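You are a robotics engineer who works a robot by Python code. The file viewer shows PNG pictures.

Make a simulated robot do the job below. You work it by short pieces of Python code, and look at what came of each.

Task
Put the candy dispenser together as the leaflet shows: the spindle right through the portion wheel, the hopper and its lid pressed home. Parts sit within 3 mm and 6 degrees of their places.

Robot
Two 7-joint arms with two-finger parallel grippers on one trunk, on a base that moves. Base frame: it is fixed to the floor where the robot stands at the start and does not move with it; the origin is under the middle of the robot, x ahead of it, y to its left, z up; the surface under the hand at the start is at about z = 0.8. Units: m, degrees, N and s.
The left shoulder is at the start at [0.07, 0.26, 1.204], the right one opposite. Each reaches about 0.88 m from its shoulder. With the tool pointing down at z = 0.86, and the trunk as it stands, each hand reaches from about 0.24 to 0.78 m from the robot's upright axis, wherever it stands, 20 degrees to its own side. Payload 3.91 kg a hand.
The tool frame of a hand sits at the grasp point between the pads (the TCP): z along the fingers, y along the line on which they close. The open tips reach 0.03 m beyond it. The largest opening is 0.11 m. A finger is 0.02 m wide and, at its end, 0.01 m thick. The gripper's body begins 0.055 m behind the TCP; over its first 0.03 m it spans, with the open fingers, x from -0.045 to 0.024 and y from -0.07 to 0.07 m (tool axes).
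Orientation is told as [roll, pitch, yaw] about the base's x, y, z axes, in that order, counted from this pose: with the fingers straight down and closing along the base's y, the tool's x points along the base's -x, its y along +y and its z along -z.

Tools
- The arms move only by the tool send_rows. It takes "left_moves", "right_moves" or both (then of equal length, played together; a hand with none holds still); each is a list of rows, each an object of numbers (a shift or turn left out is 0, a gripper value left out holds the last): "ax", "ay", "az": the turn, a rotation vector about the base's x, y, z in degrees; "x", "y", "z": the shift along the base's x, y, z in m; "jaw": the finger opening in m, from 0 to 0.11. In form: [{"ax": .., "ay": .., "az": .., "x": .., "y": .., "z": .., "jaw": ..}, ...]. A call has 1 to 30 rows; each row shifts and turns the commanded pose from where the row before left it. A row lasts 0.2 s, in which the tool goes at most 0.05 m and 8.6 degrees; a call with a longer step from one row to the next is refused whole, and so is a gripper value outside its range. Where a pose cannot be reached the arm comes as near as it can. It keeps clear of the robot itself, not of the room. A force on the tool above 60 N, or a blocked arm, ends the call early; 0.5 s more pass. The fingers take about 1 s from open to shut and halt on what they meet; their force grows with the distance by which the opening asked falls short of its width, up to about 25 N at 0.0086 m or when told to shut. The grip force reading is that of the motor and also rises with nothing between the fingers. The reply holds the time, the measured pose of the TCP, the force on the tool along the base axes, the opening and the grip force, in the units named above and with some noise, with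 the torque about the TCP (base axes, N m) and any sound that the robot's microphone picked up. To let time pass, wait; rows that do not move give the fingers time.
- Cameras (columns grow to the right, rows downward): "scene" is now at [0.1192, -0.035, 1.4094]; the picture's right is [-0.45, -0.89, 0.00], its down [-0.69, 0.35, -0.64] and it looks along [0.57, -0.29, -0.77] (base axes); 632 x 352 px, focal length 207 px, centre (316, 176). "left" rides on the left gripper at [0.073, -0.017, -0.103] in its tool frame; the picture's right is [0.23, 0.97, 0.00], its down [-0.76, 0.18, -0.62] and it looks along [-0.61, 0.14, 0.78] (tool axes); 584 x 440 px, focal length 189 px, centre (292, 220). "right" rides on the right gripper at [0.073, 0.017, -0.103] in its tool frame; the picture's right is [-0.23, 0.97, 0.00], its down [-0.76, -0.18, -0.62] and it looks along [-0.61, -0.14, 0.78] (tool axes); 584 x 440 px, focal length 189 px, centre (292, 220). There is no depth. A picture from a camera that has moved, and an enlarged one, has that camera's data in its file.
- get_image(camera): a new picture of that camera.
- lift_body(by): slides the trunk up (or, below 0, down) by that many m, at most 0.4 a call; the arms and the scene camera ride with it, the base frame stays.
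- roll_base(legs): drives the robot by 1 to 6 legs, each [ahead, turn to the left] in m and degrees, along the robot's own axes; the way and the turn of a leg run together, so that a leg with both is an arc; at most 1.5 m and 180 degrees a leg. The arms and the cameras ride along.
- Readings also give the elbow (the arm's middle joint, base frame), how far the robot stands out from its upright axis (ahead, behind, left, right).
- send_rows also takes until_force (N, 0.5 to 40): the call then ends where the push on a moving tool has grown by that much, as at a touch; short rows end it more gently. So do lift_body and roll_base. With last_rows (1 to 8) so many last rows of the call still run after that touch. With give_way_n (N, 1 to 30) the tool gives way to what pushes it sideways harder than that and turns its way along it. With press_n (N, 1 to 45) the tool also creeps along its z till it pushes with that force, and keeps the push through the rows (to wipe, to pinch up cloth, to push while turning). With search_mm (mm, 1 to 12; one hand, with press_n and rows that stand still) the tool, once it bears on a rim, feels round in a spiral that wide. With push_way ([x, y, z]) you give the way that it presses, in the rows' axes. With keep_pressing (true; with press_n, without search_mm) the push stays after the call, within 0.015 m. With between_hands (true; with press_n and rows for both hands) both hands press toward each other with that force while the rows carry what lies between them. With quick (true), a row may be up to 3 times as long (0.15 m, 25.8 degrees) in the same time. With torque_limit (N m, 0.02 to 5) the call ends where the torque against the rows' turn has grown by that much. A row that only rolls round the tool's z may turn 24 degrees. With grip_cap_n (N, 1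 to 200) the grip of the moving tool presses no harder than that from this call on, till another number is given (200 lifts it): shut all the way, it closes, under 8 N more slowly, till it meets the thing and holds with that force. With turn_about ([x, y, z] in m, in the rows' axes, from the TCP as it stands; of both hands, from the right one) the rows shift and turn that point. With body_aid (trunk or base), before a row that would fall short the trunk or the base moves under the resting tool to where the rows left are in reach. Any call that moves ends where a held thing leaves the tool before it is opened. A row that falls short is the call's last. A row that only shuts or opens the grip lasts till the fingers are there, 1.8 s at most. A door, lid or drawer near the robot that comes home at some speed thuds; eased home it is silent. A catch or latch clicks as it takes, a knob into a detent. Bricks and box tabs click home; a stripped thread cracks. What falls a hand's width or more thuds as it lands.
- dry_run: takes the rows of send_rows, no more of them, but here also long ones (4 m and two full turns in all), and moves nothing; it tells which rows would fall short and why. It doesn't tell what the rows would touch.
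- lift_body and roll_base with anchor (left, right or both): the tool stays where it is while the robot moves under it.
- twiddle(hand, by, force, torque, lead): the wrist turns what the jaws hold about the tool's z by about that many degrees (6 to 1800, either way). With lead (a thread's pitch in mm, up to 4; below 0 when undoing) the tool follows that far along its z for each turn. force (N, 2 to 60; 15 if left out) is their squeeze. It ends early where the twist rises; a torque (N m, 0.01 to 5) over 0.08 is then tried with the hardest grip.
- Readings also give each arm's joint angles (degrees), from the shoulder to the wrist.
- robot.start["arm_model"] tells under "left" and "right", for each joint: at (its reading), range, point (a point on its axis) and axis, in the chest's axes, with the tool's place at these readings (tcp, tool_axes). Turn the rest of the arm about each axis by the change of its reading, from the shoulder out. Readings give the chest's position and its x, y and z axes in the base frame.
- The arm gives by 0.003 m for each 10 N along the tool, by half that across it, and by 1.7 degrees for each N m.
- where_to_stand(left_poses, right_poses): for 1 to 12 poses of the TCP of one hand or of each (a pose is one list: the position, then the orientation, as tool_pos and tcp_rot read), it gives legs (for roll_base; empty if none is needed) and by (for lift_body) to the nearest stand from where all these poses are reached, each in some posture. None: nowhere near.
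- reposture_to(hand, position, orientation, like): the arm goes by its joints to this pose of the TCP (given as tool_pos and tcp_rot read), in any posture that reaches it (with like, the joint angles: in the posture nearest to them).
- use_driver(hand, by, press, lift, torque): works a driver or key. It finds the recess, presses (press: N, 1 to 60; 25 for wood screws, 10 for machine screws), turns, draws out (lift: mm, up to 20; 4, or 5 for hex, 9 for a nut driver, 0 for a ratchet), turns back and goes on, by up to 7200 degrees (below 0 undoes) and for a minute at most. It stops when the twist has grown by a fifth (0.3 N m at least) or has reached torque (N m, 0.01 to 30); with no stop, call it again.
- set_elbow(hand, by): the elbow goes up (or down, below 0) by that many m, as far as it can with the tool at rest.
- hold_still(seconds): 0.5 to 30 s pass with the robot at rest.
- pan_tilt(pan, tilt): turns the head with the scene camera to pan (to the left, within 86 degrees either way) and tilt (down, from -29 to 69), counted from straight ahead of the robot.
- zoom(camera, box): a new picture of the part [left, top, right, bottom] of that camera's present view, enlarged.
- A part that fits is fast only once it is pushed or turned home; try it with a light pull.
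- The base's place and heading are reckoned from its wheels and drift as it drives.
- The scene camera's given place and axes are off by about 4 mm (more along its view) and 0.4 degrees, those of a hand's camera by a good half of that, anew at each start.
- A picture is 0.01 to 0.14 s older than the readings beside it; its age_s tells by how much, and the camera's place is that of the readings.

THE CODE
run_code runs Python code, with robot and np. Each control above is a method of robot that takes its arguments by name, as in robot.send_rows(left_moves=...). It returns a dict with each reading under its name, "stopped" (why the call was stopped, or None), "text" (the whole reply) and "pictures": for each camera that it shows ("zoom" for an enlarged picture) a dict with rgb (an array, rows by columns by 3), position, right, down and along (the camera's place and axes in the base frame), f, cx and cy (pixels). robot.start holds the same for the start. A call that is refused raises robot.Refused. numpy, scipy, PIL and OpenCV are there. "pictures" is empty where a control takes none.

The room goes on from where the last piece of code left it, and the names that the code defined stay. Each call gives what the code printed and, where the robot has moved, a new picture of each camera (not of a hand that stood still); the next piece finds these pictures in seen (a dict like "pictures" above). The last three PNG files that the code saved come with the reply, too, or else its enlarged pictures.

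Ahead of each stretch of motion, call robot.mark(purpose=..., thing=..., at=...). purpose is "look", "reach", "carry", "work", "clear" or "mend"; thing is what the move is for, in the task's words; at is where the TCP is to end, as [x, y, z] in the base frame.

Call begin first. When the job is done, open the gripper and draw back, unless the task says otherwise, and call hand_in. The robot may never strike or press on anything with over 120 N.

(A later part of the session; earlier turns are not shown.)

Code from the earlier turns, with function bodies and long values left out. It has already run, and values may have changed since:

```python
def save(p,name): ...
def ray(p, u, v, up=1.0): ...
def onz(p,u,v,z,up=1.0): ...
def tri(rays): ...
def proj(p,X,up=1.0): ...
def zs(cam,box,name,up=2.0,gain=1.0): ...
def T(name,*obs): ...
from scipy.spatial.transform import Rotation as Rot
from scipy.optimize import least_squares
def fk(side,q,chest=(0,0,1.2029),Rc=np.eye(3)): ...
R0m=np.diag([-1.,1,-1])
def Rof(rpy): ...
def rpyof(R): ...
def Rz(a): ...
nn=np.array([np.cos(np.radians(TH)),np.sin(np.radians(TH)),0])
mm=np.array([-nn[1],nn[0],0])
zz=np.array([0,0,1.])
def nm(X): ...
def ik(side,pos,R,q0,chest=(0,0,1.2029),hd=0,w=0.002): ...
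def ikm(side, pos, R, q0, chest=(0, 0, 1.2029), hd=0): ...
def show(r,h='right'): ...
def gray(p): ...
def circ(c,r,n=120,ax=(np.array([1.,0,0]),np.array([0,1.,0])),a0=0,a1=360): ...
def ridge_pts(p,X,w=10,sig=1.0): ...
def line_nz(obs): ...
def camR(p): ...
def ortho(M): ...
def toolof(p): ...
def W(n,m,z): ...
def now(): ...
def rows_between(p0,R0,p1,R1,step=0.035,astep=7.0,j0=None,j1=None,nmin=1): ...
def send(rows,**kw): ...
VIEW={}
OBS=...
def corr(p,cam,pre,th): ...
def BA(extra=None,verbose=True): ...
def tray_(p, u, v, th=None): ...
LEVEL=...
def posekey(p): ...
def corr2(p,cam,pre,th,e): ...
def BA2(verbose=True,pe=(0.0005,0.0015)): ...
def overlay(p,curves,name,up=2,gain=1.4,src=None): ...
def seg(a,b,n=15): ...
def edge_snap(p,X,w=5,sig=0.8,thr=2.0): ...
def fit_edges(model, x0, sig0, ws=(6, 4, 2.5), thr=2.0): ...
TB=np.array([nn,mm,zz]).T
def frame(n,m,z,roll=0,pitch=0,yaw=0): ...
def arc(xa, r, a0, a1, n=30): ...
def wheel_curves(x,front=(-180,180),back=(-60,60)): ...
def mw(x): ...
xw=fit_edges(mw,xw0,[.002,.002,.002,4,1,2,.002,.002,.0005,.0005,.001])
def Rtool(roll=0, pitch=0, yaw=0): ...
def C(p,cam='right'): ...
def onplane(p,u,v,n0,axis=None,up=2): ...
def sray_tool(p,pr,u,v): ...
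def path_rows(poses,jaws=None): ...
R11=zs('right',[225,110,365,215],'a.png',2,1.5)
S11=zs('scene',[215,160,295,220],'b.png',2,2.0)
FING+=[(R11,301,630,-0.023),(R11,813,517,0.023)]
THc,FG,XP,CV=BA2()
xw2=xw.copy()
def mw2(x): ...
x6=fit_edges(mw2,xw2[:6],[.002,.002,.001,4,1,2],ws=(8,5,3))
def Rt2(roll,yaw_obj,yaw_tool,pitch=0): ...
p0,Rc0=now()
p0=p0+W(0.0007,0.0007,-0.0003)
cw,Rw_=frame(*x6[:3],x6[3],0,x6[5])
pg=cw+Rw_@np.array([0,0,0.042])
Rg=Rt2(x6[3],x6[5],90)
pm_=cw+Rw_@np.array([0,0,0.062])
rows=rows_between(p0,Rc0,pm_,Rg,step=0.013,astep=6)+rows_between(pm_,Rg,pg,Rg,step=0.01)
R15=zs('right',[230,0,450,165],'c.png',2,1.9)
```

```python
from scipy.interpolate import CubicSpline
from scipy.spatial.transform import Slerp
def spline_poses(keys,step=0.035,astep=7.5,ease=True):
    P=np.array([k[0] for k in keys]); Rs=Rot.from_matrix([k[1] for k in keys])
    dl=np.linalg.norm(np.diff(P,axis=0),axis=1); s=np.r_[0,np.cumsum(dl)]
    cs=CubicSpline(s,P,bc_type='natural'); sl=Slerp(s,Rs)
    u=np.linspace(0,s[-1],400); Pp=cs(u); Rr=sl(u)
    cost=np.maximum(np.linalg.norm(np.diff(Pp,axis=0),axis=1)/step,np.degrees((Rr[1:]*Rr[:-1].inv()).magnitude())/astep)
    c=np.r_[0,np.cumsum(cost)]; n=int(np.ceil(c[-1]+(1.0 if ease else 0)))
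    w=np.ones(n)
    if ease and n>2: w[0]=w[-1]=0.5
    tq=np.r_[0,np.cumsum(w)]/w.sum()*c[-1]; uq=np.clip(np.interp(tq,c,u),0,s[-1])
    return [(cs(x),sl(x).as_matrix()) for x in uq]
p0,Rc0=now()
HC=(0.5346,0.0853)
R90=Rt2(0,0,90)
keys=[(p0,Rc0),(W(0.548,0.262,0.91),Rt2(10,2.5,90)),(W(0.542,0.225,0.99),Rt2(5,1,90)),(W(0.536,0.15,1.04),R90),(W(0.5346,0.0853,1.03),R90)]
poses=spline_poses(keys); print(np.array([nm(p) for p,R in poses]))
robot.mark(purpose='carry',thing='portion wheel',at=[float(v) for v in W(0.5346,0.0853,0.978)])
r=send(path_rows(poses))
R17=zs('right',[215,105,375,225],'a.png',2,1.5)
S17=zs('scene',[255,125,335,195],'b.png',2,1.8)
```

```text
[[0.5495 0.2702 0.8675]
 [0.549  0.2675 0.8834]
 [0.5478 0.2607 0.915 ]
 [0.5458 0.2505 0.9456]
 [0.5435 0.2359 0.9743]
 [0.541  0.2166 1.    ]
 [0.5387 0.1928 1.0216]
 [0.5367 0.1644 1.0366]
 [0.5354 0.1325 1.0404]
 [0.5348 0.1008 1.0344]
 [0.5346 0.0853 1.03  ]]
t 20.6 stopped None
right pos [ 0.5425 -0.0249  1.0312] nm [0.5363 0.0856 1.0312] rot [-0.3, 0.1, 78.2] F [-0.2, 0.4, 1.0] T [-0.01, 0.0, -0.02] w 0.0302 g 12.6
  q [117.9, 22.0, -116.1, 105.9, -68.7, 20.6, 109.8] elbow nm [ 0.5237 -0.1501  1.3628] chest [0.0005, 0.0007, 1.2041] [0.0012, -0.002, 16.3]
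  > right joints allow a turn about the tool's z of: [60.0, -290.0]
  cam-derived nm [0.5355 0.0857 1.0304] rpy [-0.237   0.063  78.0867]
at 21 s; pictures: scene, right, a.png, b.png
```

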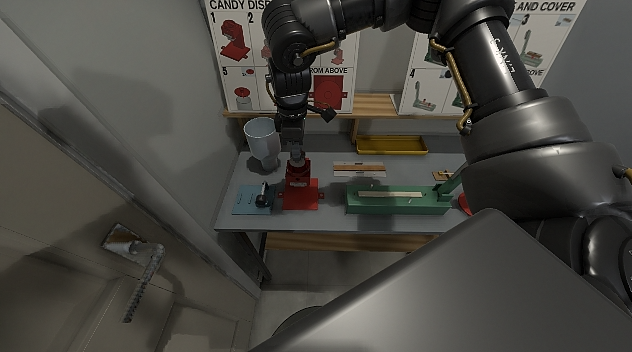

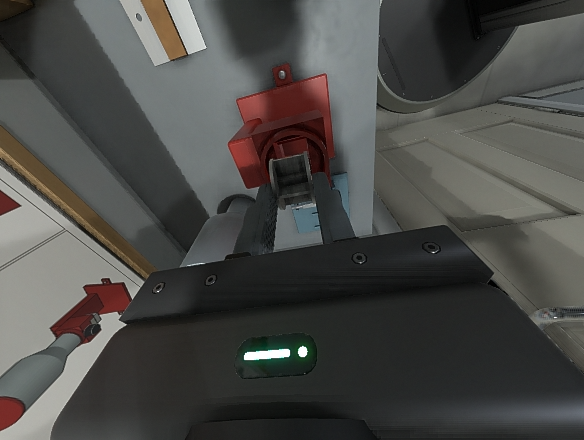

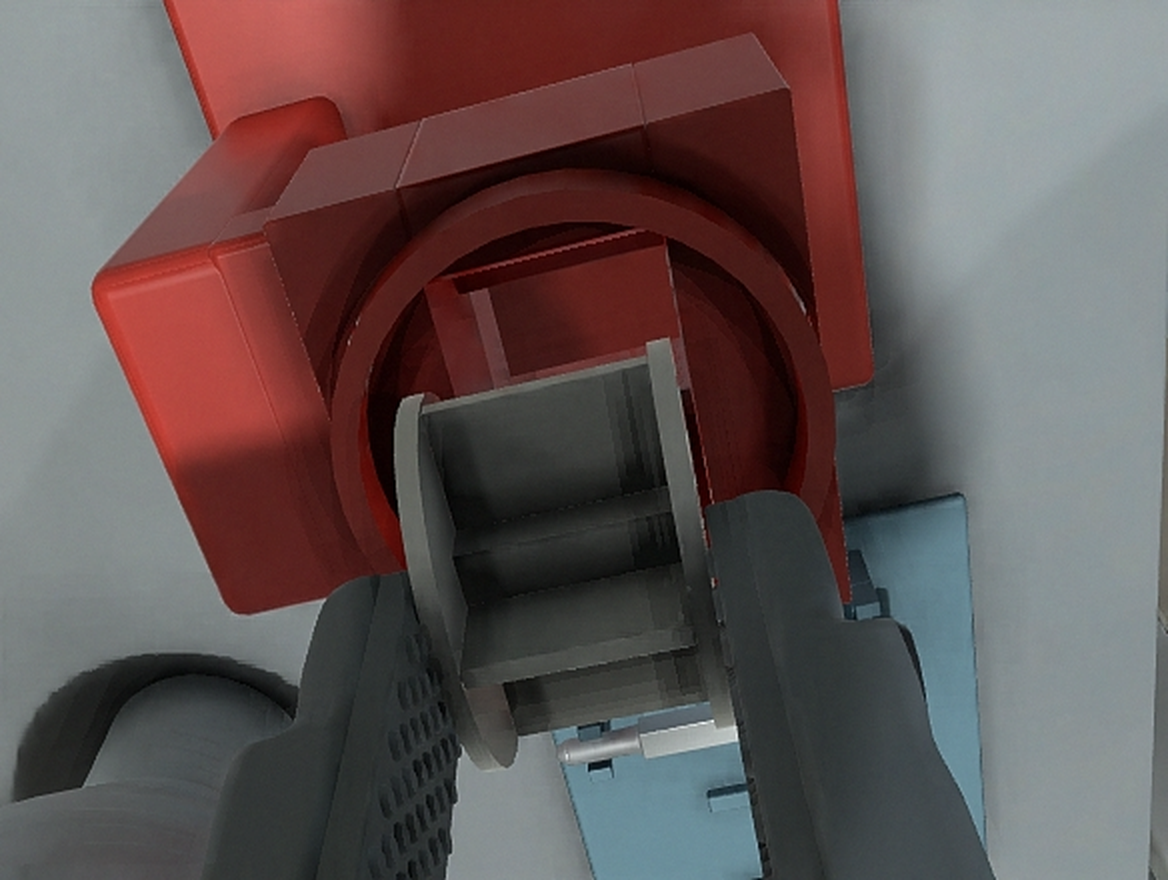

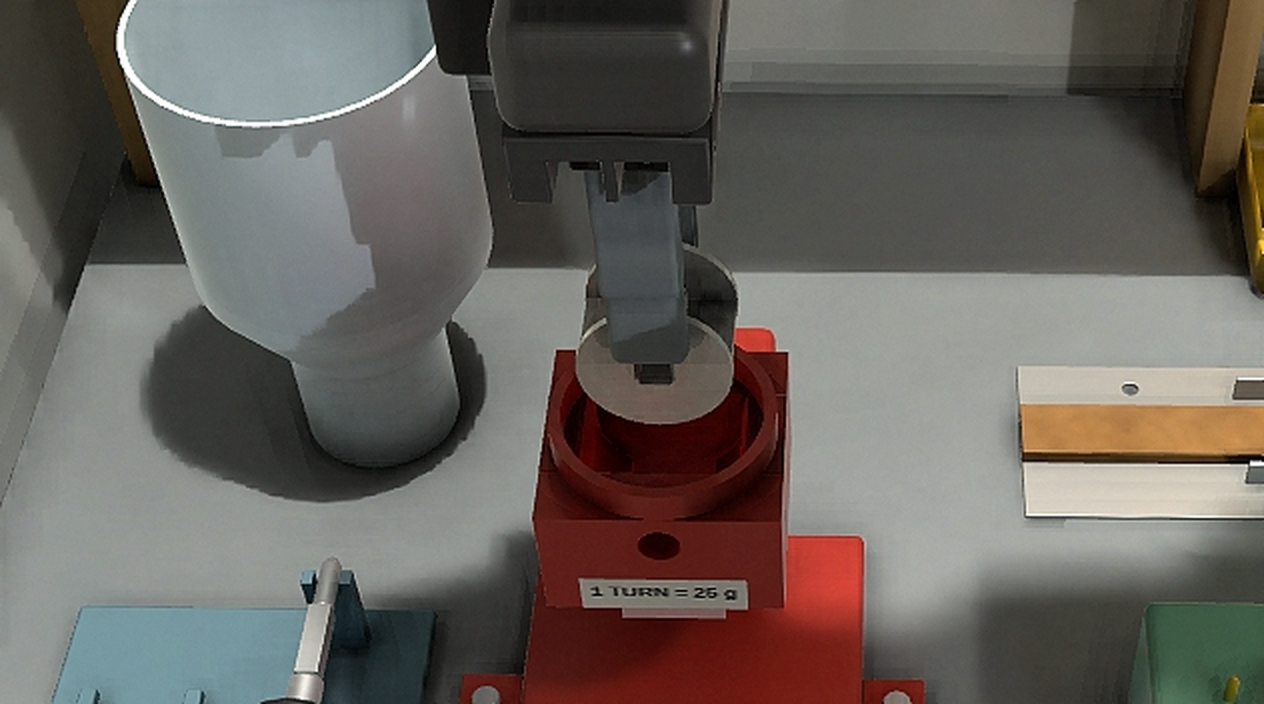

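```python
VIEW['R17']=(R17,'right',False); VIEW['S17']=(S17,'scene',False); VIEW['R15']=(R15,'right',False)
for k,uv in dict(topFR=(789,89),botFR=(752,34),seamFR=(645,124),seamBR=(398,188),topBR=(264,225),topFL=(851,600),trayFL=(963,494)).items(): OBS[k]['R17']=uv
for k,uv in dict(topFL=(533,519),topFR=(785,522),topBL=(556,351),topBR=(788,353),fhole=(658,546),botFR=(784,607)).items(): OBS[k]['S17']=uv
OBS['sqBR']['R15']=(268,479); OBS['sqBL']['R15']=(281,573); OBS['sqFR']['R15']=(557,420); OBS['sqFL']['R15']=(561,514); OBS['postR']['R15']=(939,68)
THc,FG,XP,CV=BA2(verbose=False)
print(np.round(THc[12:15]*1000,1),np.degrees(THc[15:18]),FG)
for k in ('topFL','topFR','topBL','topBR','pkBL','pkBR','seamFL','seamFR','seamBL','seamBR','fhole','bhole'): print(k,nm(XP[k]),[v+':%.0f'%np.linalg.norm(proj(CV[v],XP[k],2)[0]-uv) for v,uv in OBS[k].items()])
def collar(x,a0=0,a1=360,n=90):
    c=W(x[0],x[1],x[2]); return [circ(c,x[3],n,(nn,mm),a0,a1),circ(c,x[4],n,(nn,mm),a0,a1)]
def mc(x):
    out=[]
    for v in ('H1','H2','R3','S4','S3'): out+=[(CV[v],X) for X in collar(x)]
    return out+[(CV['R17'],X) for X in collar(x,-170,-10)]
xc=fit_edges(mc,[0.5346,0.0853,0.956,0.0335,0.0295],[.002,.002,.002,.002,.002]); print('collar',xc)
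def wheel_side(x,p,a=(-80,35)):
    xx=np.r_[x,xw[6:]]; n,m,z,roll,pitch,yaw,Rw,Wd,tf,tv,rv=xx
    c,R=frame(n,m,z,0,pitch,yaw); c2,R2=frame(n,m,z,roll,pitch,yaw); h=Wd/2
    L=[arc(s,Rw,*a) for s in (-h+tf,h-tf)]+[arc(s,Rw,a[0],-25) for s in (-h,h)]
    V=[seg((-h+tf+.002,s*tv/2,rv),(h-tf-.002,s*tv/2,rv)) for s in (-1,1)]+[seg((-h+tf+.006,rv,tv/2),(h-tf-.002,rv,tv/2)),seg((-h+tf+.002,-rv,-tv/2),(h-tf-.002,-rv,-tv/2))]
    return [(p,c+X@R.T) for X in L]+[(p,c2+X@R2.T) for X in V]
def mw3(x):
    c,R=frame(x[0],x[1],x[2],0,x[4],x[5])
    return wheel_side(x,CV['R17'])+[(CV['S17'],c+arc(-xw[7]/2,xw[6],50,310,60)@R.T)]
x7=fit_edges(mw3,[0.535,0.0853,0.9875,0,0,0],[.002,.002,.002,4,1,1],ws=(8,5,3)); print('wheel',x7)
t17,Rt17=toolof(R17); print('tcp',nm(t17),'cam corr',nm(CV['R17']['position']-C(R17)['position']))
pk=[seg(XP['seamFR'],XP['seamFL'],40),seg(XP['seamBR'],XP['seamBL'],40)]
overlay(CV['R17'],[X for p,X in mw3(x7) if p is CV['R17']]+[(X,(0,255,255)) for X in collar(xc)+pk],'a.png',gain=1.8)
```

```text
[-1.5  0.3 -0.1] [ 0.0865 -0.0398 -0.042 ] [0.01   0.001  0.0292]
topFL [0.5003 0.1213 0.9467] ['H1:2', 'H2:1', 'R3:3', 'S3:1', 'R5:1', 'S4:2', 'R8:0', 'R17:1', 'S17:0']
topFR [0.5004 0.0499 0.9468] ['H1:1', 'H2:1', 'R3:2', 'S3:1', 'R5:2', 'R17:1', 'S17:4']
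topBL [0.5676 0.1215 0.9468] ['H1:1', 'H2:2', 'R3:1', 'S3:0', 'S4:2', 'R5:2', 'S17:1']
topBR [0.5679 0.0501 0.9468] ['H1:1', 'H2:2', 'R3:1', 'S4:1', 'R17:1', 'S17:1']
pkBL [0.5502 0.1103 0.9467] ['H1:2', 'H2:3', 'R3:1', 'S3:2', 'S4:2']
pkBR [0.5501 0.0613 0.9468] ['H1:2', 'H2:3', 'R3:0', 'S3:1', 'S4:1']
seamFL [0.5181 0.1214 0.9469] ['H1:1', 'H2:1', 'R3:2', 'R5:2', 'S4:1', 'R8:1']
seamFR [0.5182 0.0499 0.9468] ['H1:1', 'H2:1', 'R3:1', 'R5:0', 'R17:1']
seamBL [0.5504 0.1212 0.9467] ['H2:1', 'R5:1', 'R8:1']
seamBR [0.55   0.05   0.9468] ['H1:1', 'H2:0', 'R3:1', 'S4:0', 'R17:1']
fhole [0.5    0.0857 0.9355] ['H1:1', 'H2:1', 'R3:1', 'S3:1', 'R5:0', 'S6:1', 'S11:1', 'S17:1']
bhole [0.5499 0.0857 0.9355] ['H1:1', 'H2:1', 'R3:1', 'S3:1', 'S4:1', 'S11:0']
n 1080 median px 0.28387216465065507
collar [0.5341 0.0857 0.9572 0.0338 0.03  ]
n 241 median px 0.27407821332469035
wheel [ 0.5352  0.0849  0.9882  0.0453 -0.3575 -0.7288]
tcp [0.5355 0.0857 1.0304] cam corr [-0.0002 -0.0005  0.0002]
at 21 s; pictures: a.png
```

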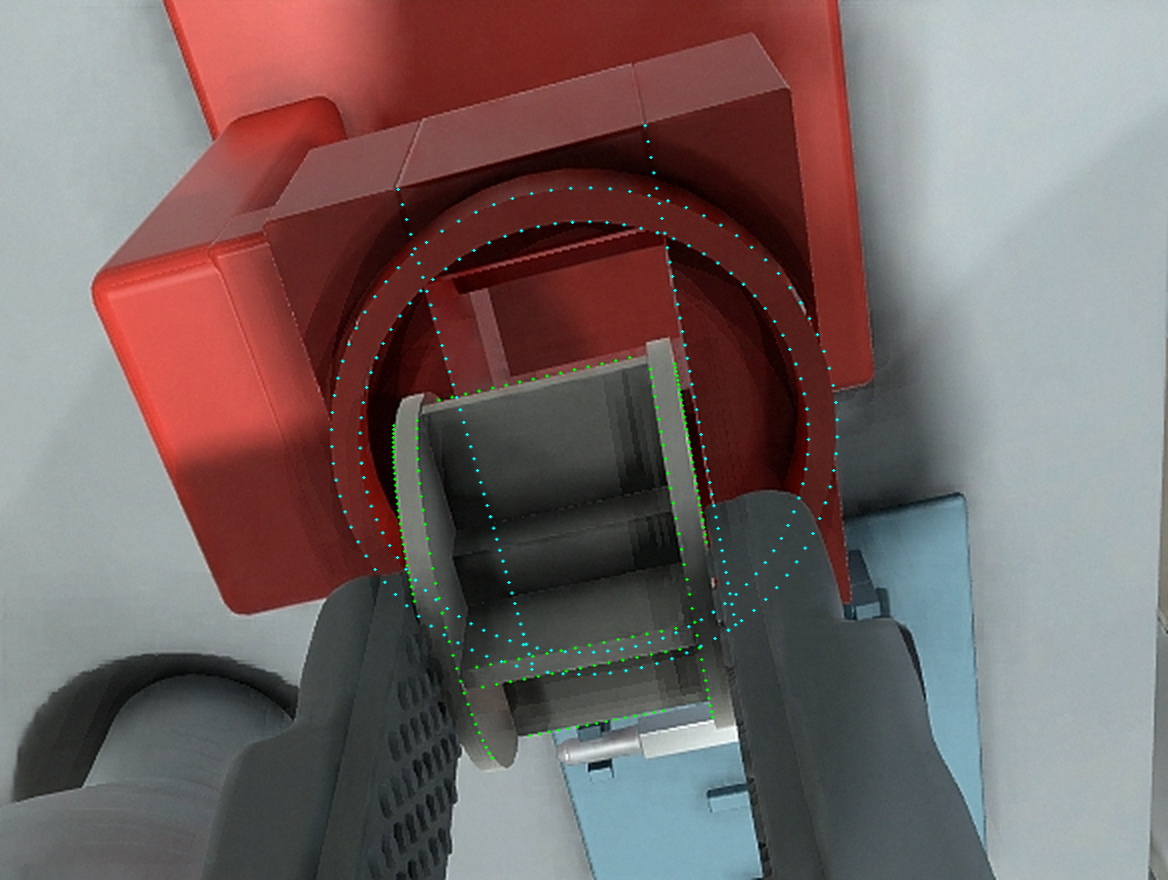

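```python
def drow(n=0,m=0,z=0,roll=0,pitch=0,yaw=0,k=1,jaw=None):
    d=W(n,m,z)/k; rv=(nn*roll+mm*pitch+zz*yaw)/k
    row=dict(x=float(d[0]),y=float(d[1]),z=float(d[2]),ax=float(rv[0]),ay=float(rv[1]),az=float(rv[2]))
    if jaw is not None: row['jaw']=jaw
    return [dict(row) for _ in range(k)]
r=send(drow(-0.0011,0.0008,-0.017,yaw=0.55,k=2))
R18=zs('right',[215,105,375,225],'a.png',2,1.7)
S18=zs('scene',[265,135,330,195],'b.png',2,1.8)
```

```text
t 21.5 stopped None
right pos [ 0.5398 -0.0236  1.0152] nm [0.5334 0.0864 1.0152] rot [-0.2, 0.0, 78.7] F [0.5, -0.4, -0.7] T [-0.01, -0.04, 0.0] w 0.0302 g 12.5
  q [116.0, 21.8, -116.4, 106.2, -68.0, 18.5, 109.9] elbow nm [ 0.5296 -0.1447  1.3493] chest [0.0007, 0.0005, 1.2041] [0.0012, -0.002, 16.3]
  > right joints allow a turn about the tool's z of: [60.0, -290.0]
  cam-derived nm [0.5333 0.0855 1.0133] rpy [-0.2283  0.0673 78.7343]
at 22 s; pictures: scene, right, a.png, b.png
```

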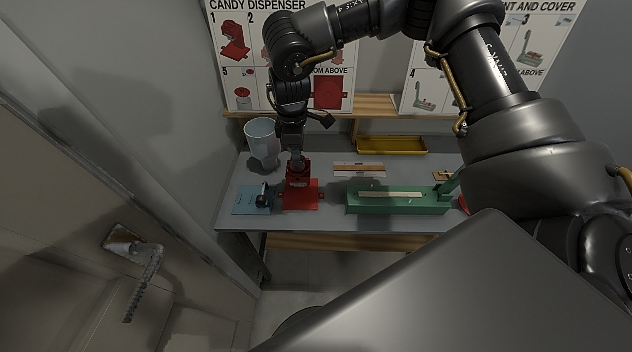

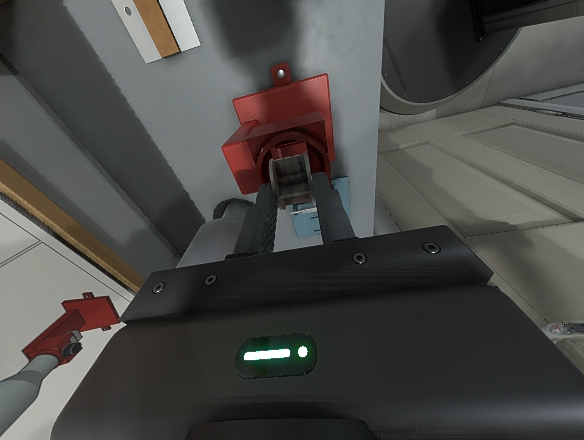

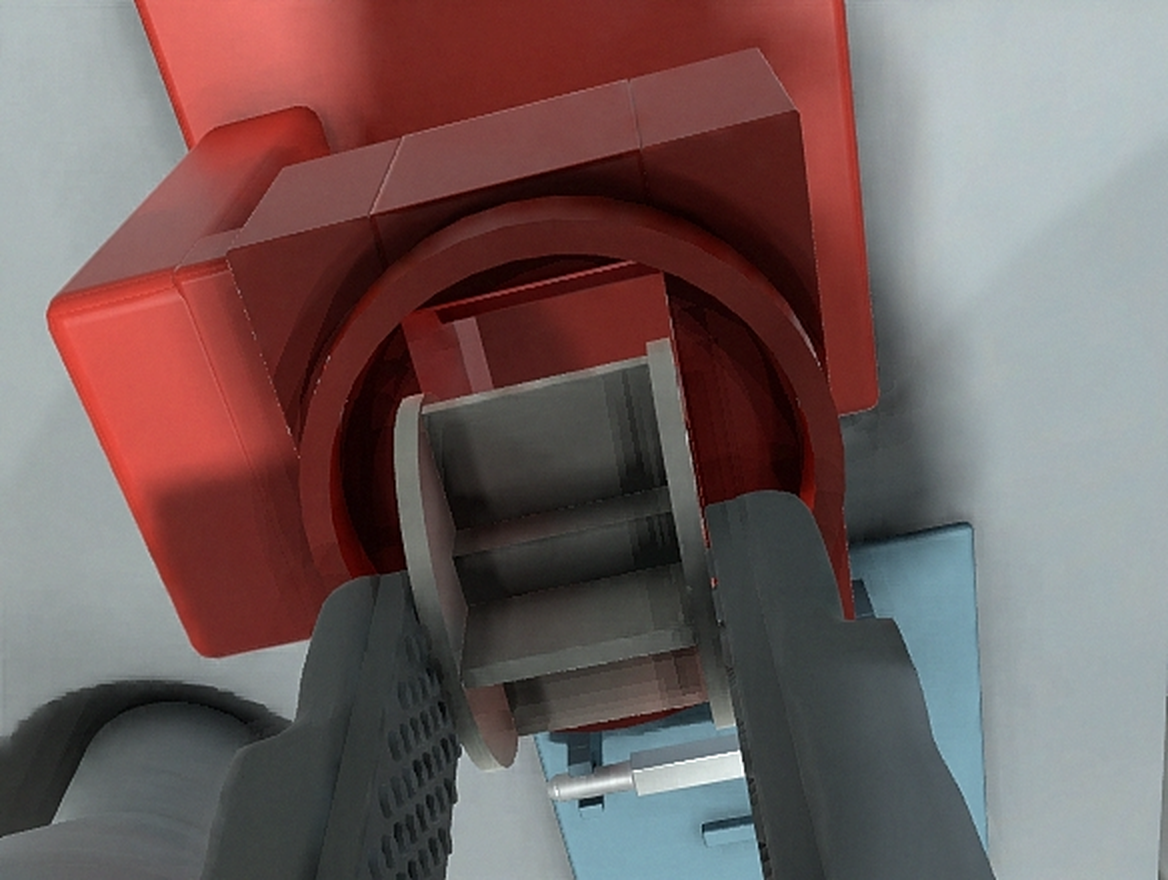

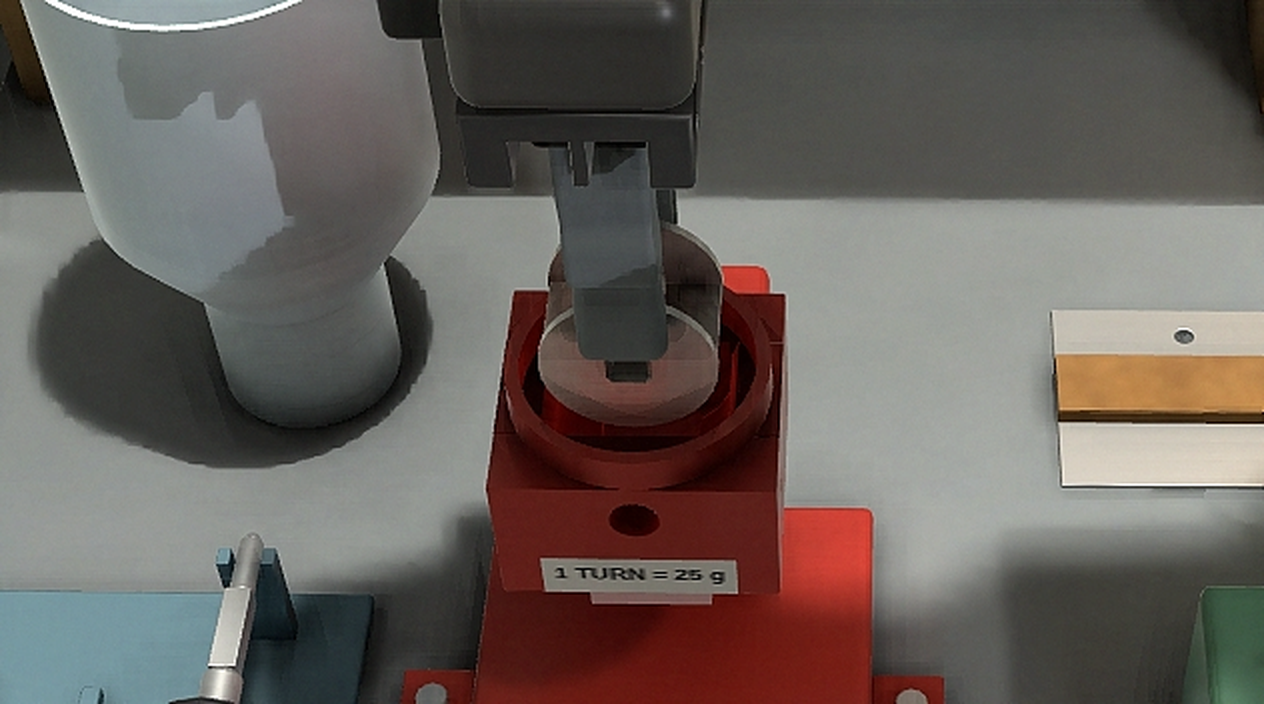

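```python
def locate(p,pts,cam='right',sig=(0.001,0.002)):
    def f(e):
        q=corr2(p,cam,False,THc,e)
        return np.r_[e[:3]/sig[0],e[3:]/sig[1],np.concatenate([(proj(q,XP[k],2)[0]-uv)/1.5 for k,uv in pts.items()])]
    s=least_squares(f,np.zeros(6),x_scale=0.001,loss='soft_l1'); print('cam err',np.round(nm(s.x[:3])*1000,2),np.round(np.degrees(nm(s.x[3:])),2),'res',np.round(s.fun[6:]*1.5,1))
    return corr2(p,cam,False,THc,s.x)
def carry_frame(c,R,qa,qb):
    Ra,Rb=camR(qa),camR(qb); return qb['position']+Rb@Ra.T@(c-qa['position']),Rb@Ra.T@R
def pose6(c,R): return np.r_[nm(c),Rot.from_matrix(TB.T@R).as_euler('xyz',degrees=True)]
q18=locate(R18,dict(topFR=(798,112),botFR=(757,49),seamFR=(640,150),seamBR=(372,215),topBR=(228,251),topFL=(853,619),trayFL=(972,523)))
c,R=carry_frame(*frame(*x7),CV['R17'],q18); x8=pose6(c,R); print(x8)
overlay(q18,[X for p,X in wheel_side(x8,q18)]+[(X,(0,255,255)) for X in collar(xc)+pk],'a.png',gain=1.9)
```

```text
cam err [ 1.54 -5.53  0.29] [2.11 0.45 0.05] res [ -1.8  -0.2  -4.  -12.8   0.6  -0.4   1.4   0.1   1.1  -0.   -1.3  22.6
   3.  348.6]
[ 0.5339  0.0849  0.9738  2.1141 -0.0117 -0.1021]
at 22 s; pictures: a.png
```

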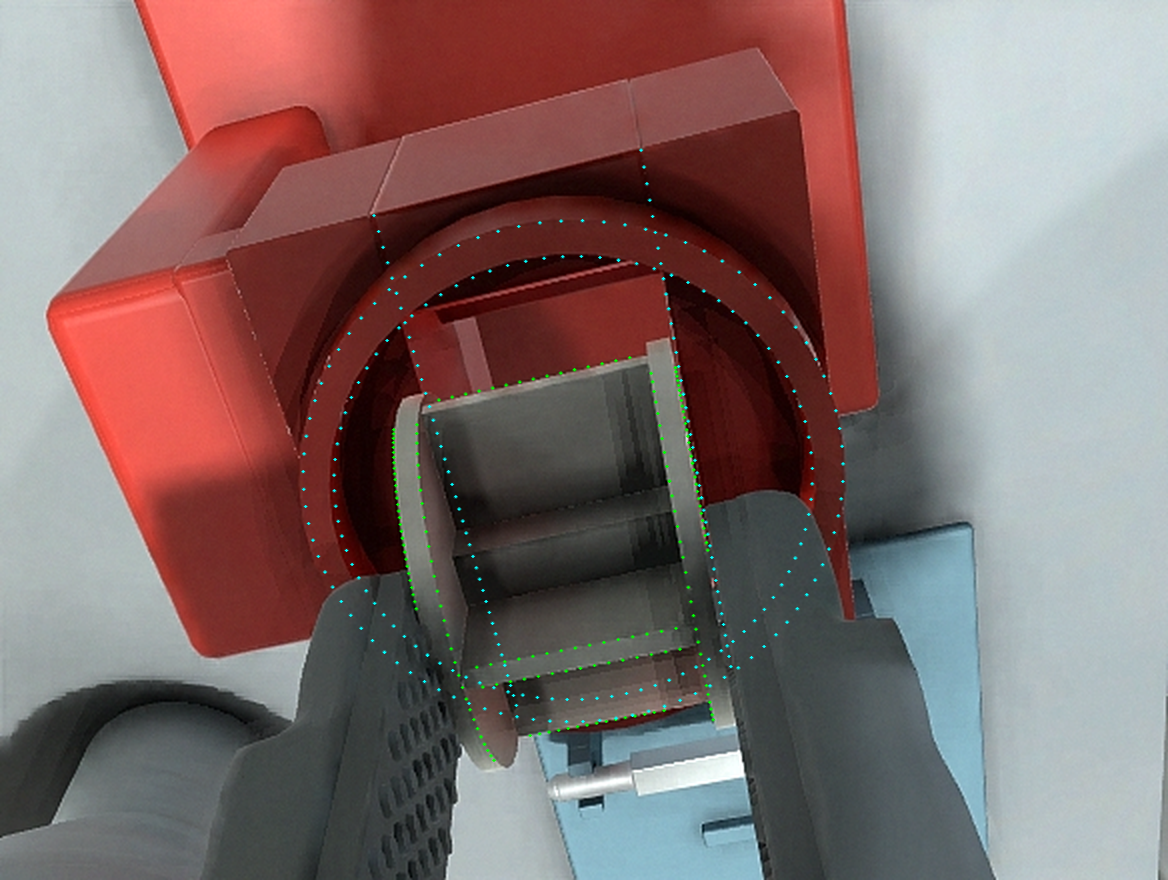

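```python
del OBS['trayFL']['R17']; OBS['trayFR']['R17']=(963,494)
VIEW['R18']=(R18,'right',False)
for k,uv in dict(topFR=(798,112),botFR=(757,49),seamFR=(640,150),seamBR=(372,215),topBR=(228,251),trayFR=(972,523)).items(): OBS[k]['R18']=uv
OBS['topFL']['R18']=(853,619)
THc,FG,XP,CV=BA2()
xc=fit_edges(mc,xc,[.002,.002,.002,.002,.002]); print('collar',xc)
x7=fit_edges(mw3,x7,[.002,.002,.002,4,1,1],ws=(8,5,3)); print('wheel',x7)
c,R=carry_frame(*frame(*x7),CV['R17'],CV['R18']); x8=pose6(c,R); print(x8)
pk=[seg(XP['seamFR'],XP['seamFL'],40),seg(XP['seamBR'],XP['seamBL'],40)]
overlay(CV['R18'],[X for p,X in wheel_side(x8,q18)]+[(X,(0,255,255)) for X in collar(xc)+pk],'a.png',gain=1.9)
```

```text
rms 1.0734525046512702 finger [0.0099 0.001  0.029 ]
scene [-1.  -1.8 -0.7] [-0.17  0.17  0.08]
left [ 0.9 -2.  -0.1] [-0.01  0.13  0.06]
right [-1.5  0.6 -0.1] [ 0.17 -0.06 -0.01]
base [ 0.4 -0.1 -0.4] [-0.01  0.01  0.13]
['P1', 'P2', 'W1', 'H1', 'H3', 'S0'] [-0.1 -0.1  0.1] [-0.01  0.02  0.03]
['S6'] [-0.   0.  -0.1] [ 0.01  0.01 -0.01]
['S4'] [ 0.1  0.  -0. ] [ 0.   -0.    0.01]
['S17'] [ 0.  0. -0.] [ 0.01 -0.   -0.01]
['S11'] [ 0.  0. -0.] [-0. -0. -0.]
['S3'] [0. 0. 0.] [-0.    0.   -0.02]
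['R1', 'W3', 'R2'] [ 0.3  0.  -0.1] [-0.03 -0.01 -0.08]
['R3'] [-0.   0.1  0. ] [ 0.06  0.   -0.06]
['L3', 'L4'] [-0.1  0.1  0. ] [0.03 0.01 0.02]
['P3', 'W2', 'H2', 'L2'] [-0.1 -0.  -0.1] [-0.   -0.01 -0.01]
['R4', 'R5'] [-0.5 -0.5 -0.2] [0.01 0.09 0.04]
['R6', 'R7', 'R8'] [-0.1 -0.1  0.6] [-0.07  0.04  0.02]
['R18'] [0.  0.5 0.7] [ 0.04 -0.04 -0.  ]
['R17'] [-0.2 -0.5 -0. ] [-0.02  0.12  0.03]
['R15'] [ 0.2 -0.3 -0.4] [-0.02 -0.03  0.04]
['R11', 'R12', 'R13'] [ 0.3  1.1 -0.3] [ 0.05 -0.05 -0.03]
topFL [0.5004 0.1211 0.9464] ['H1:1', 'H2:1', 'R3:2', 'S3:1', 'R5:1', 'S4:2', 'R8:1', 'R17:1', 'S17:0', 'R18:34']
topFR [0.5004 0.0498 0.9465] ['H1:1', 'H2:2', 'R3:2', 'S3:1', 'R5:2', 'R17:1', 'S17:4', 'R18:1']
topBL [0.5677 0.1214 0.9466] ['H1:1', 'H2:2', 'R3:1', 'S3:0', 'S4:2', 'R5:3', 'S17:1']
topBR [0.5679 0.0499 0.9465] ['H1:1', 'H2:2', 'R3:1', 'S4:1', 'R17:1', 'S17:1', 'R18:0']
pkBL [0.5503 0.1101 0.9464] ['H1:2', 'H2:3', 'R3:2', 'S3:2', 'S4:2']
pkBR [0.5501 0.0612 0.9465] ['H1:2', 'H2:3', 'R3:0', 'S3:1', 'S4:1']
seamFL [0.5182 0.1213 0.9466] ['H1:1', 'H2:1', 'R3:2', 'R5:2', 'S4:1', 'R8:1']
seamFR [0.5182 0.0498 0.9465] ['H1:1', 'H2:1', 'R3:1', 'R5:0', 'R17:1', 'R18:0']
seamBL [0.5505 0.121  0.9464] ['H2:1', 'R5:1', 'R8:1']
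seamBR [0.55   0.0498 0.9465] ['H1:1', 'H2:0', 'R3:1', 'S4:0', 'R17:1', 'R18:0']
fhole [0.5    0.0855 0.9352] ['H1:1', 'H2:1', 'R3:1', 'S3:1', 'R5:0', 'S6:1', 'S11:1', 'S17:1']
bhole [0.55   0.0855 0.9352] ['H1:1', 'H2:1', 'R3:1', 'S3:1', 'S4:1', 'S11:0']
botFL [0.5004 0.1212 0.9047] ['H1:2', 'H2:0', 'R3:2', 'R5:1', 'S3:3', 'R8:1']
botFR [0.5005 0.0498 0.9047] ['H1:1', 'H2:1', 'R3:2', 'S3:0', 'R5:2', 'R17:1', 'S17:2', 'R18:1']
screwL [0.5339 0.1574 0.805 ] ['P2:1', 'H2:0', 'R3:1', 'S3:1', 'R5:1', 'R4:1', 'L3:1', 'S6:1', 'R7:2', 'S11:1']
screwR [0.534  0.0131 0.805 ] ['P2:2', 'H2:1', 'R1:0', 'R3:0', 'S3:1', 'R5:2', 'L3:0', 'R8:1']
whole [0.4987 0.276  0.8264] ['W1:0', 'W2:1', 'W3:2', 'S3:0', 'R4:2', 'R6:1', 'S6:1']
vaneB [0.5259 0.2743 0.848 ] ['W1:1', 'W2:3', 'W3:1', 'R4:2', 'S3:2', 'R6:1']
sqFL [0.5181 0.2143 0.8432] ['W1:2', 'W2:0', 'W3:1', 'R4:2', 'R3:2', 'R5:1', 'R7:2', 'R12:3', 'R15:1']
sqFR [0.5182 0.2067 0.8427] ['W1:3', 'W2:3', 'W3:1', 'R4:4', 'R3:1', 'R5:1', 'R7:1', 'R12:3', 'R15:2']
sqBL [0.5458 0.2143 0.8435] ['W1:2', 'W2:2', 'R4:1', 'R5:1', 'R3:1', 'R7:1', 'R12:1', 'R15:1']
sqBR [0.5455 0.2067 0.8433] ['W1:1', 'W2:2', 'R4:3', 'R5:1', 'R7:1', 'R12:0', 'R15:4']
trayFL [0.4541 0.3097 0.8025] ['P1:2', 'P3:1', 'R1:1', 'W2:1', 'S3:0', 'L3:1', 'S6:1', 'R13:1', 'S11:1']
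trayBL [0.5735 0.3102 0.8025] ['P1:2', 'P3:2', 'R1:2', 'W3:4', 'R4:1', 'S3:0', 'L3:1', 'R6:1']
trayFR [0.4546 0.1809 0.8023] ['P1:2', 'P3:2', 'R1:3', 'R4:3', 'S3:1', 'R3:1', 'L3:0', 'S6:1', 'R7:3', 'R13:1', 'S11:1', 'R17:2', 'R18:1']
postR [0.4854 0.1904 0.8334] ['W1:3', 'W2:4', 'W3:5', 'R4:6', 'R15:1']
trayBR [0.5731 0.1808 0.8025] ['P1:2', 'P3:2', 'W1:2', 'W2:3', 'R13:1', 'S11:2', 'S3:3', 'L3:1', 'R7:1']
tpostR [0.558  0.2039 0.842 ] ['R12:1', 'R4:0', 'R7:1', 'W1:1', 'W2:1']
tpostL [0.558  0.217  0.8421] ['R12:1', 'R4:1', 'R7:0', 'W1:1', 'W2:0']
n 1081 median px 0.28925519925792476
collar [0.5341 0.0855 0.9569 0.0338 0.03  ]
n 243 median px 0.23583706269067622
wheel [ 0.5352  0.0848  0.988  -0.1783 -0.351  -0.7988]
[ 0.5337  0.0858  0.9718 -0.096  -0.487  -0.183 ]
at 22 s; pictures: a.png
```

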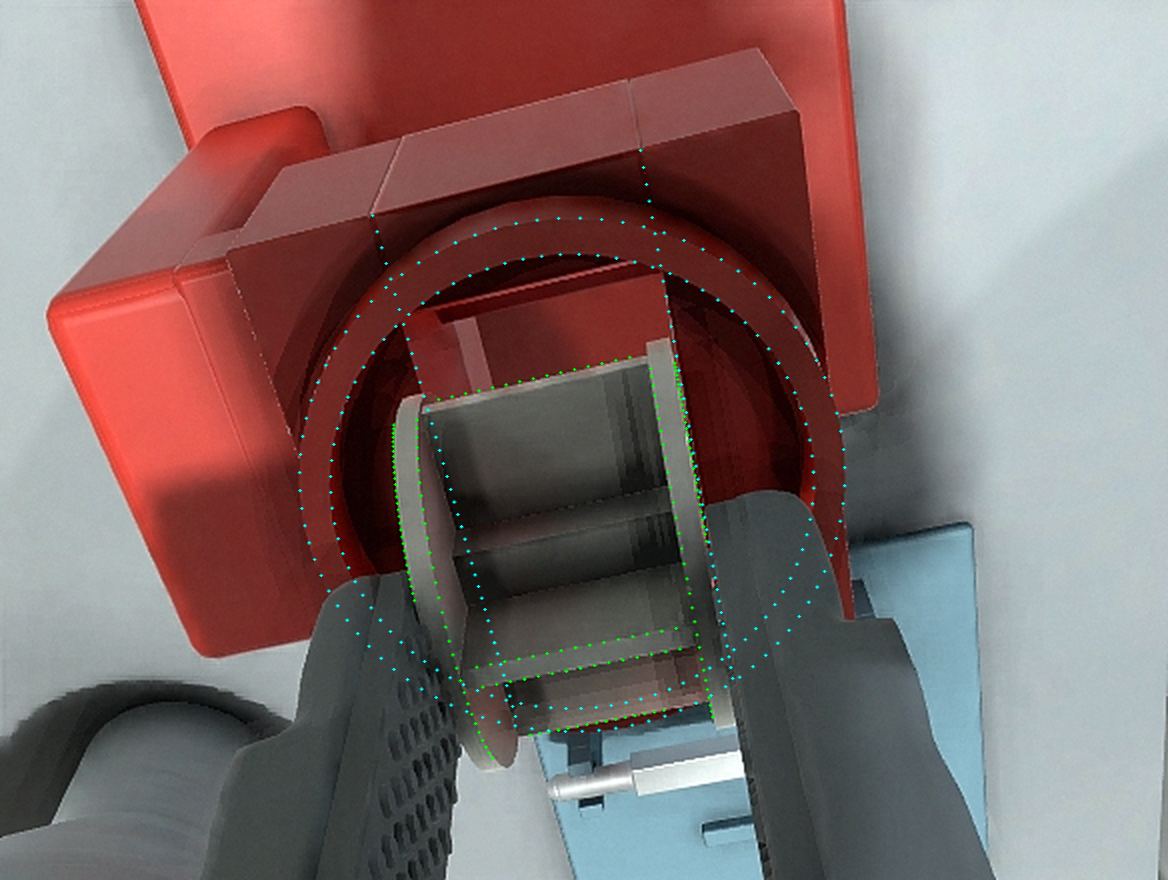

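```python
del OBS['topFL']['R18']
r=send(drow(0.0004,-0.0002,-0.008,k=2)+drow(0,0,-0.0285,k=6),until_force=3)
R19=zs('right',[205,115,385,250],'a.png',2,1.7)
S19=zs('scene',[265,135,330,195],'b.png',2,1.8)
```

```text
t 23.5 stopped None
right pos [ 0.5415 -0.0246  0.9779] nm [0.5352 0.0857 0.9779] rot [-0.2, 0.0, 78.7] F [0.1, 0.1, 0.3] T [0.0, 0.0, 0.01] w 0.0302 g 12.7
  q [111.7, 21.6, -117.4, 105.7, -66.5, 14.2, 109.7] elbow nm [ 0.5397 -0.1344  1.3253] chest [0.0007, 0.0005, 1.2041] [0.0012, -0.002, 16.3]
  > right joints allow a turn about the tool's z of: [60.0, -290.0]
  cam-derived nm [0.5353 0.088  0.9774] rpy [-0.2412 -0.0102 78.6509]
at 24 s; pictures: scene, right, a.png, b.png
```

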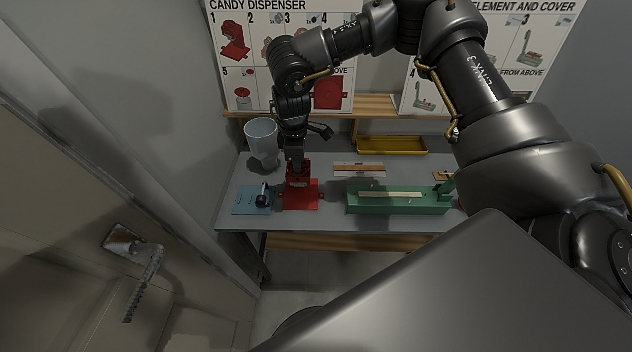

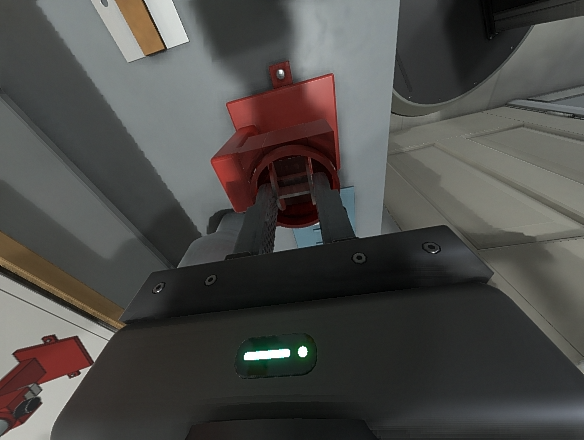

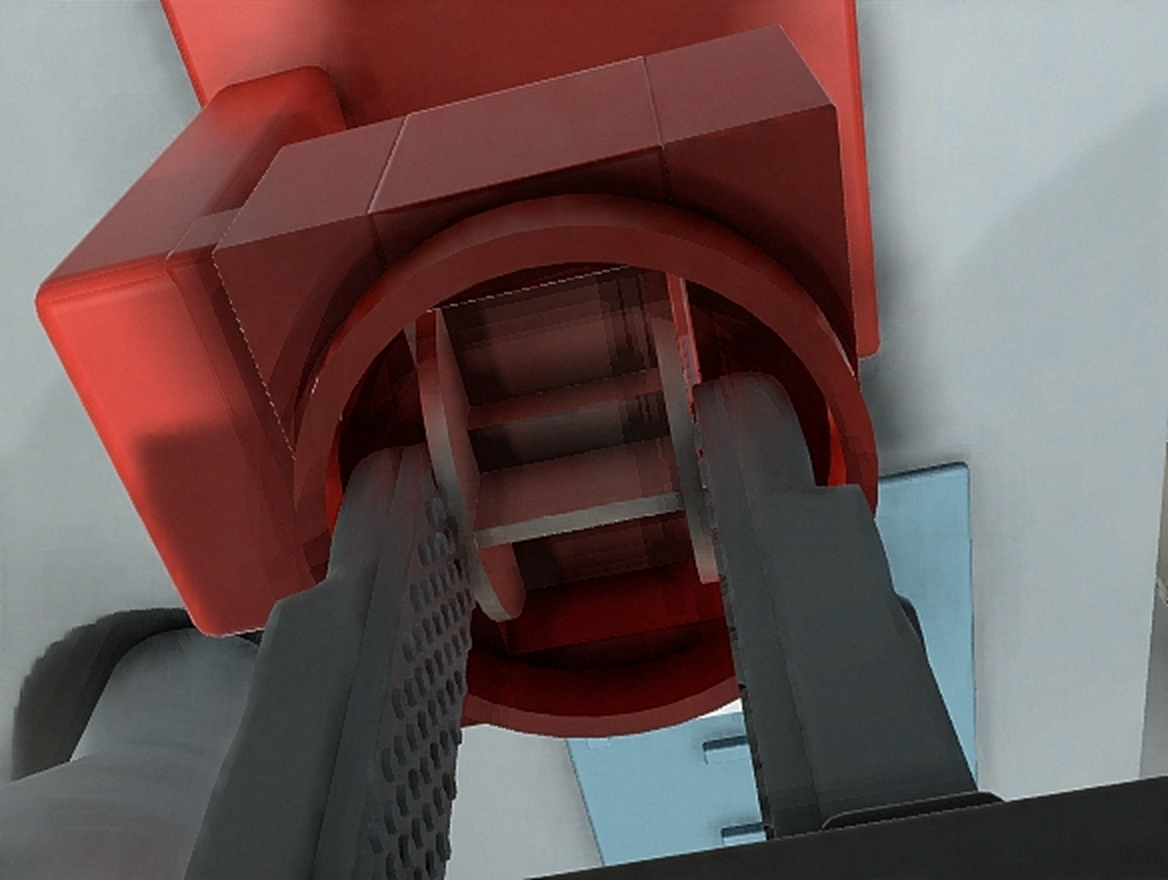

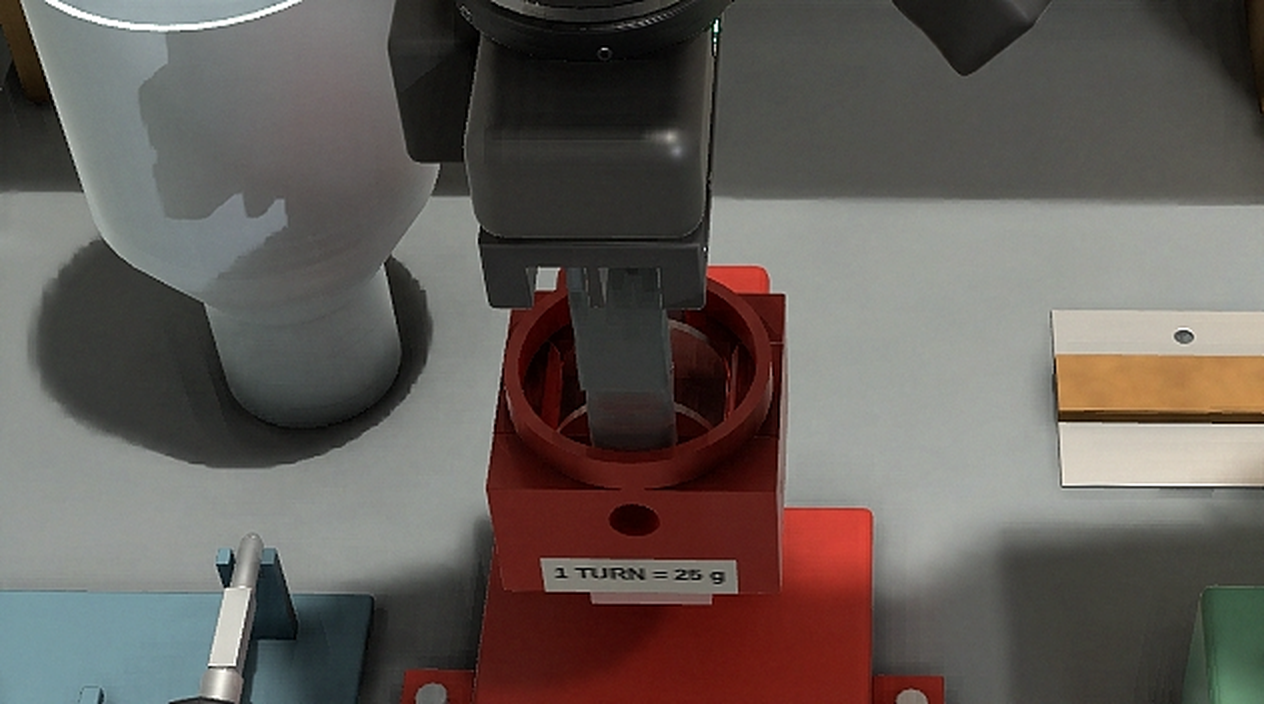

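```python
q19=locate(R19,dict(topFR=(835,106),botFR=(779,26),seamFR=(661,146),seamBR=(370,212),topBR=(214,252),trayFR=(968,463)))
c,R=carry_frame(*frame(*x7),CV['R17'],q19); x9=pose6(c,R); print(x9)
overlay(q19,[X for p,X in wheel_side(x9,q19)]+[(X,(0,255,255)) for X in collar(xc)+pk],'a.png',gain=1.9)
```

```text
cam err [-0.35 -1.7  -0.26] [-0.08 -0.01  0.02] res [-0.8 -0.3  0.7 -1.8  0.5 -0.1 -0.2  2.4  0.3 -0.3 -0.6  0.2]
[ 0.5352  0.0859  0.9347 -0.1417 -0.4805 -0.2441]
at 24 s; pictures: a.png
```

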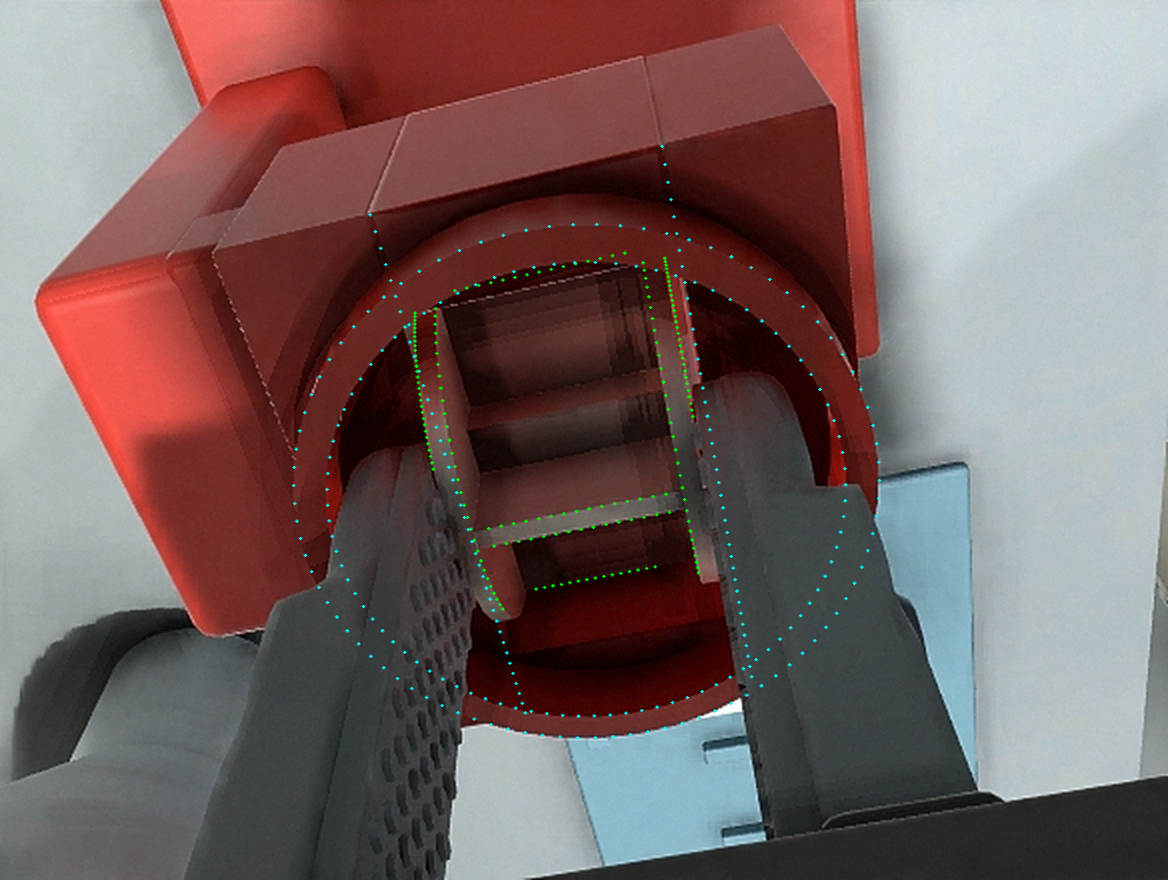

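```python
robot.mark(purpose='clear',thing='portion wheel',at=[float(v) for v in W(0.5345,0.0858,1.008)])
r=send(drow(-0.0007,0,0)+[dict(jaw=0.034),dict(jaw=0.034)]+drow(0,0,0.008)+drow(0,0,0.024,k=2))
R20=zs('right',[215,105,375,225],'a.png',2,1.7)
S20=zs('scene',[270,145,325,190],'b.png',2,1.8)
```

```text
t 25.4 stopped None
right pos [ 0.54   -0.0238  1.0099] nm [0.5336 0.0862 1.0099] rot [-0.4, 0.1, 78.7] F [0.1, -0.6, -0.1] T [-0.04, 0.0, -0.01] w 0.0338 g 0.0
  q [115.5, 21.8, -116.7, 106.4, -67.6, 17.8, 110.2] elbow nm [ 0.5308 -0.1439  1.3454] chest [0.0007, 0.0005, 1.2042] [0.0012, -0.002, 16.3]
  > right joints allow a turn about the tool's z of: [60.0, -290.0]
  cam-derived nm [0.5326 0.0864 1.0077] rpy [-0.3862 -0.1577 78.554 ]
at 25 s; pictures: scene, right, a.png, b.png
```

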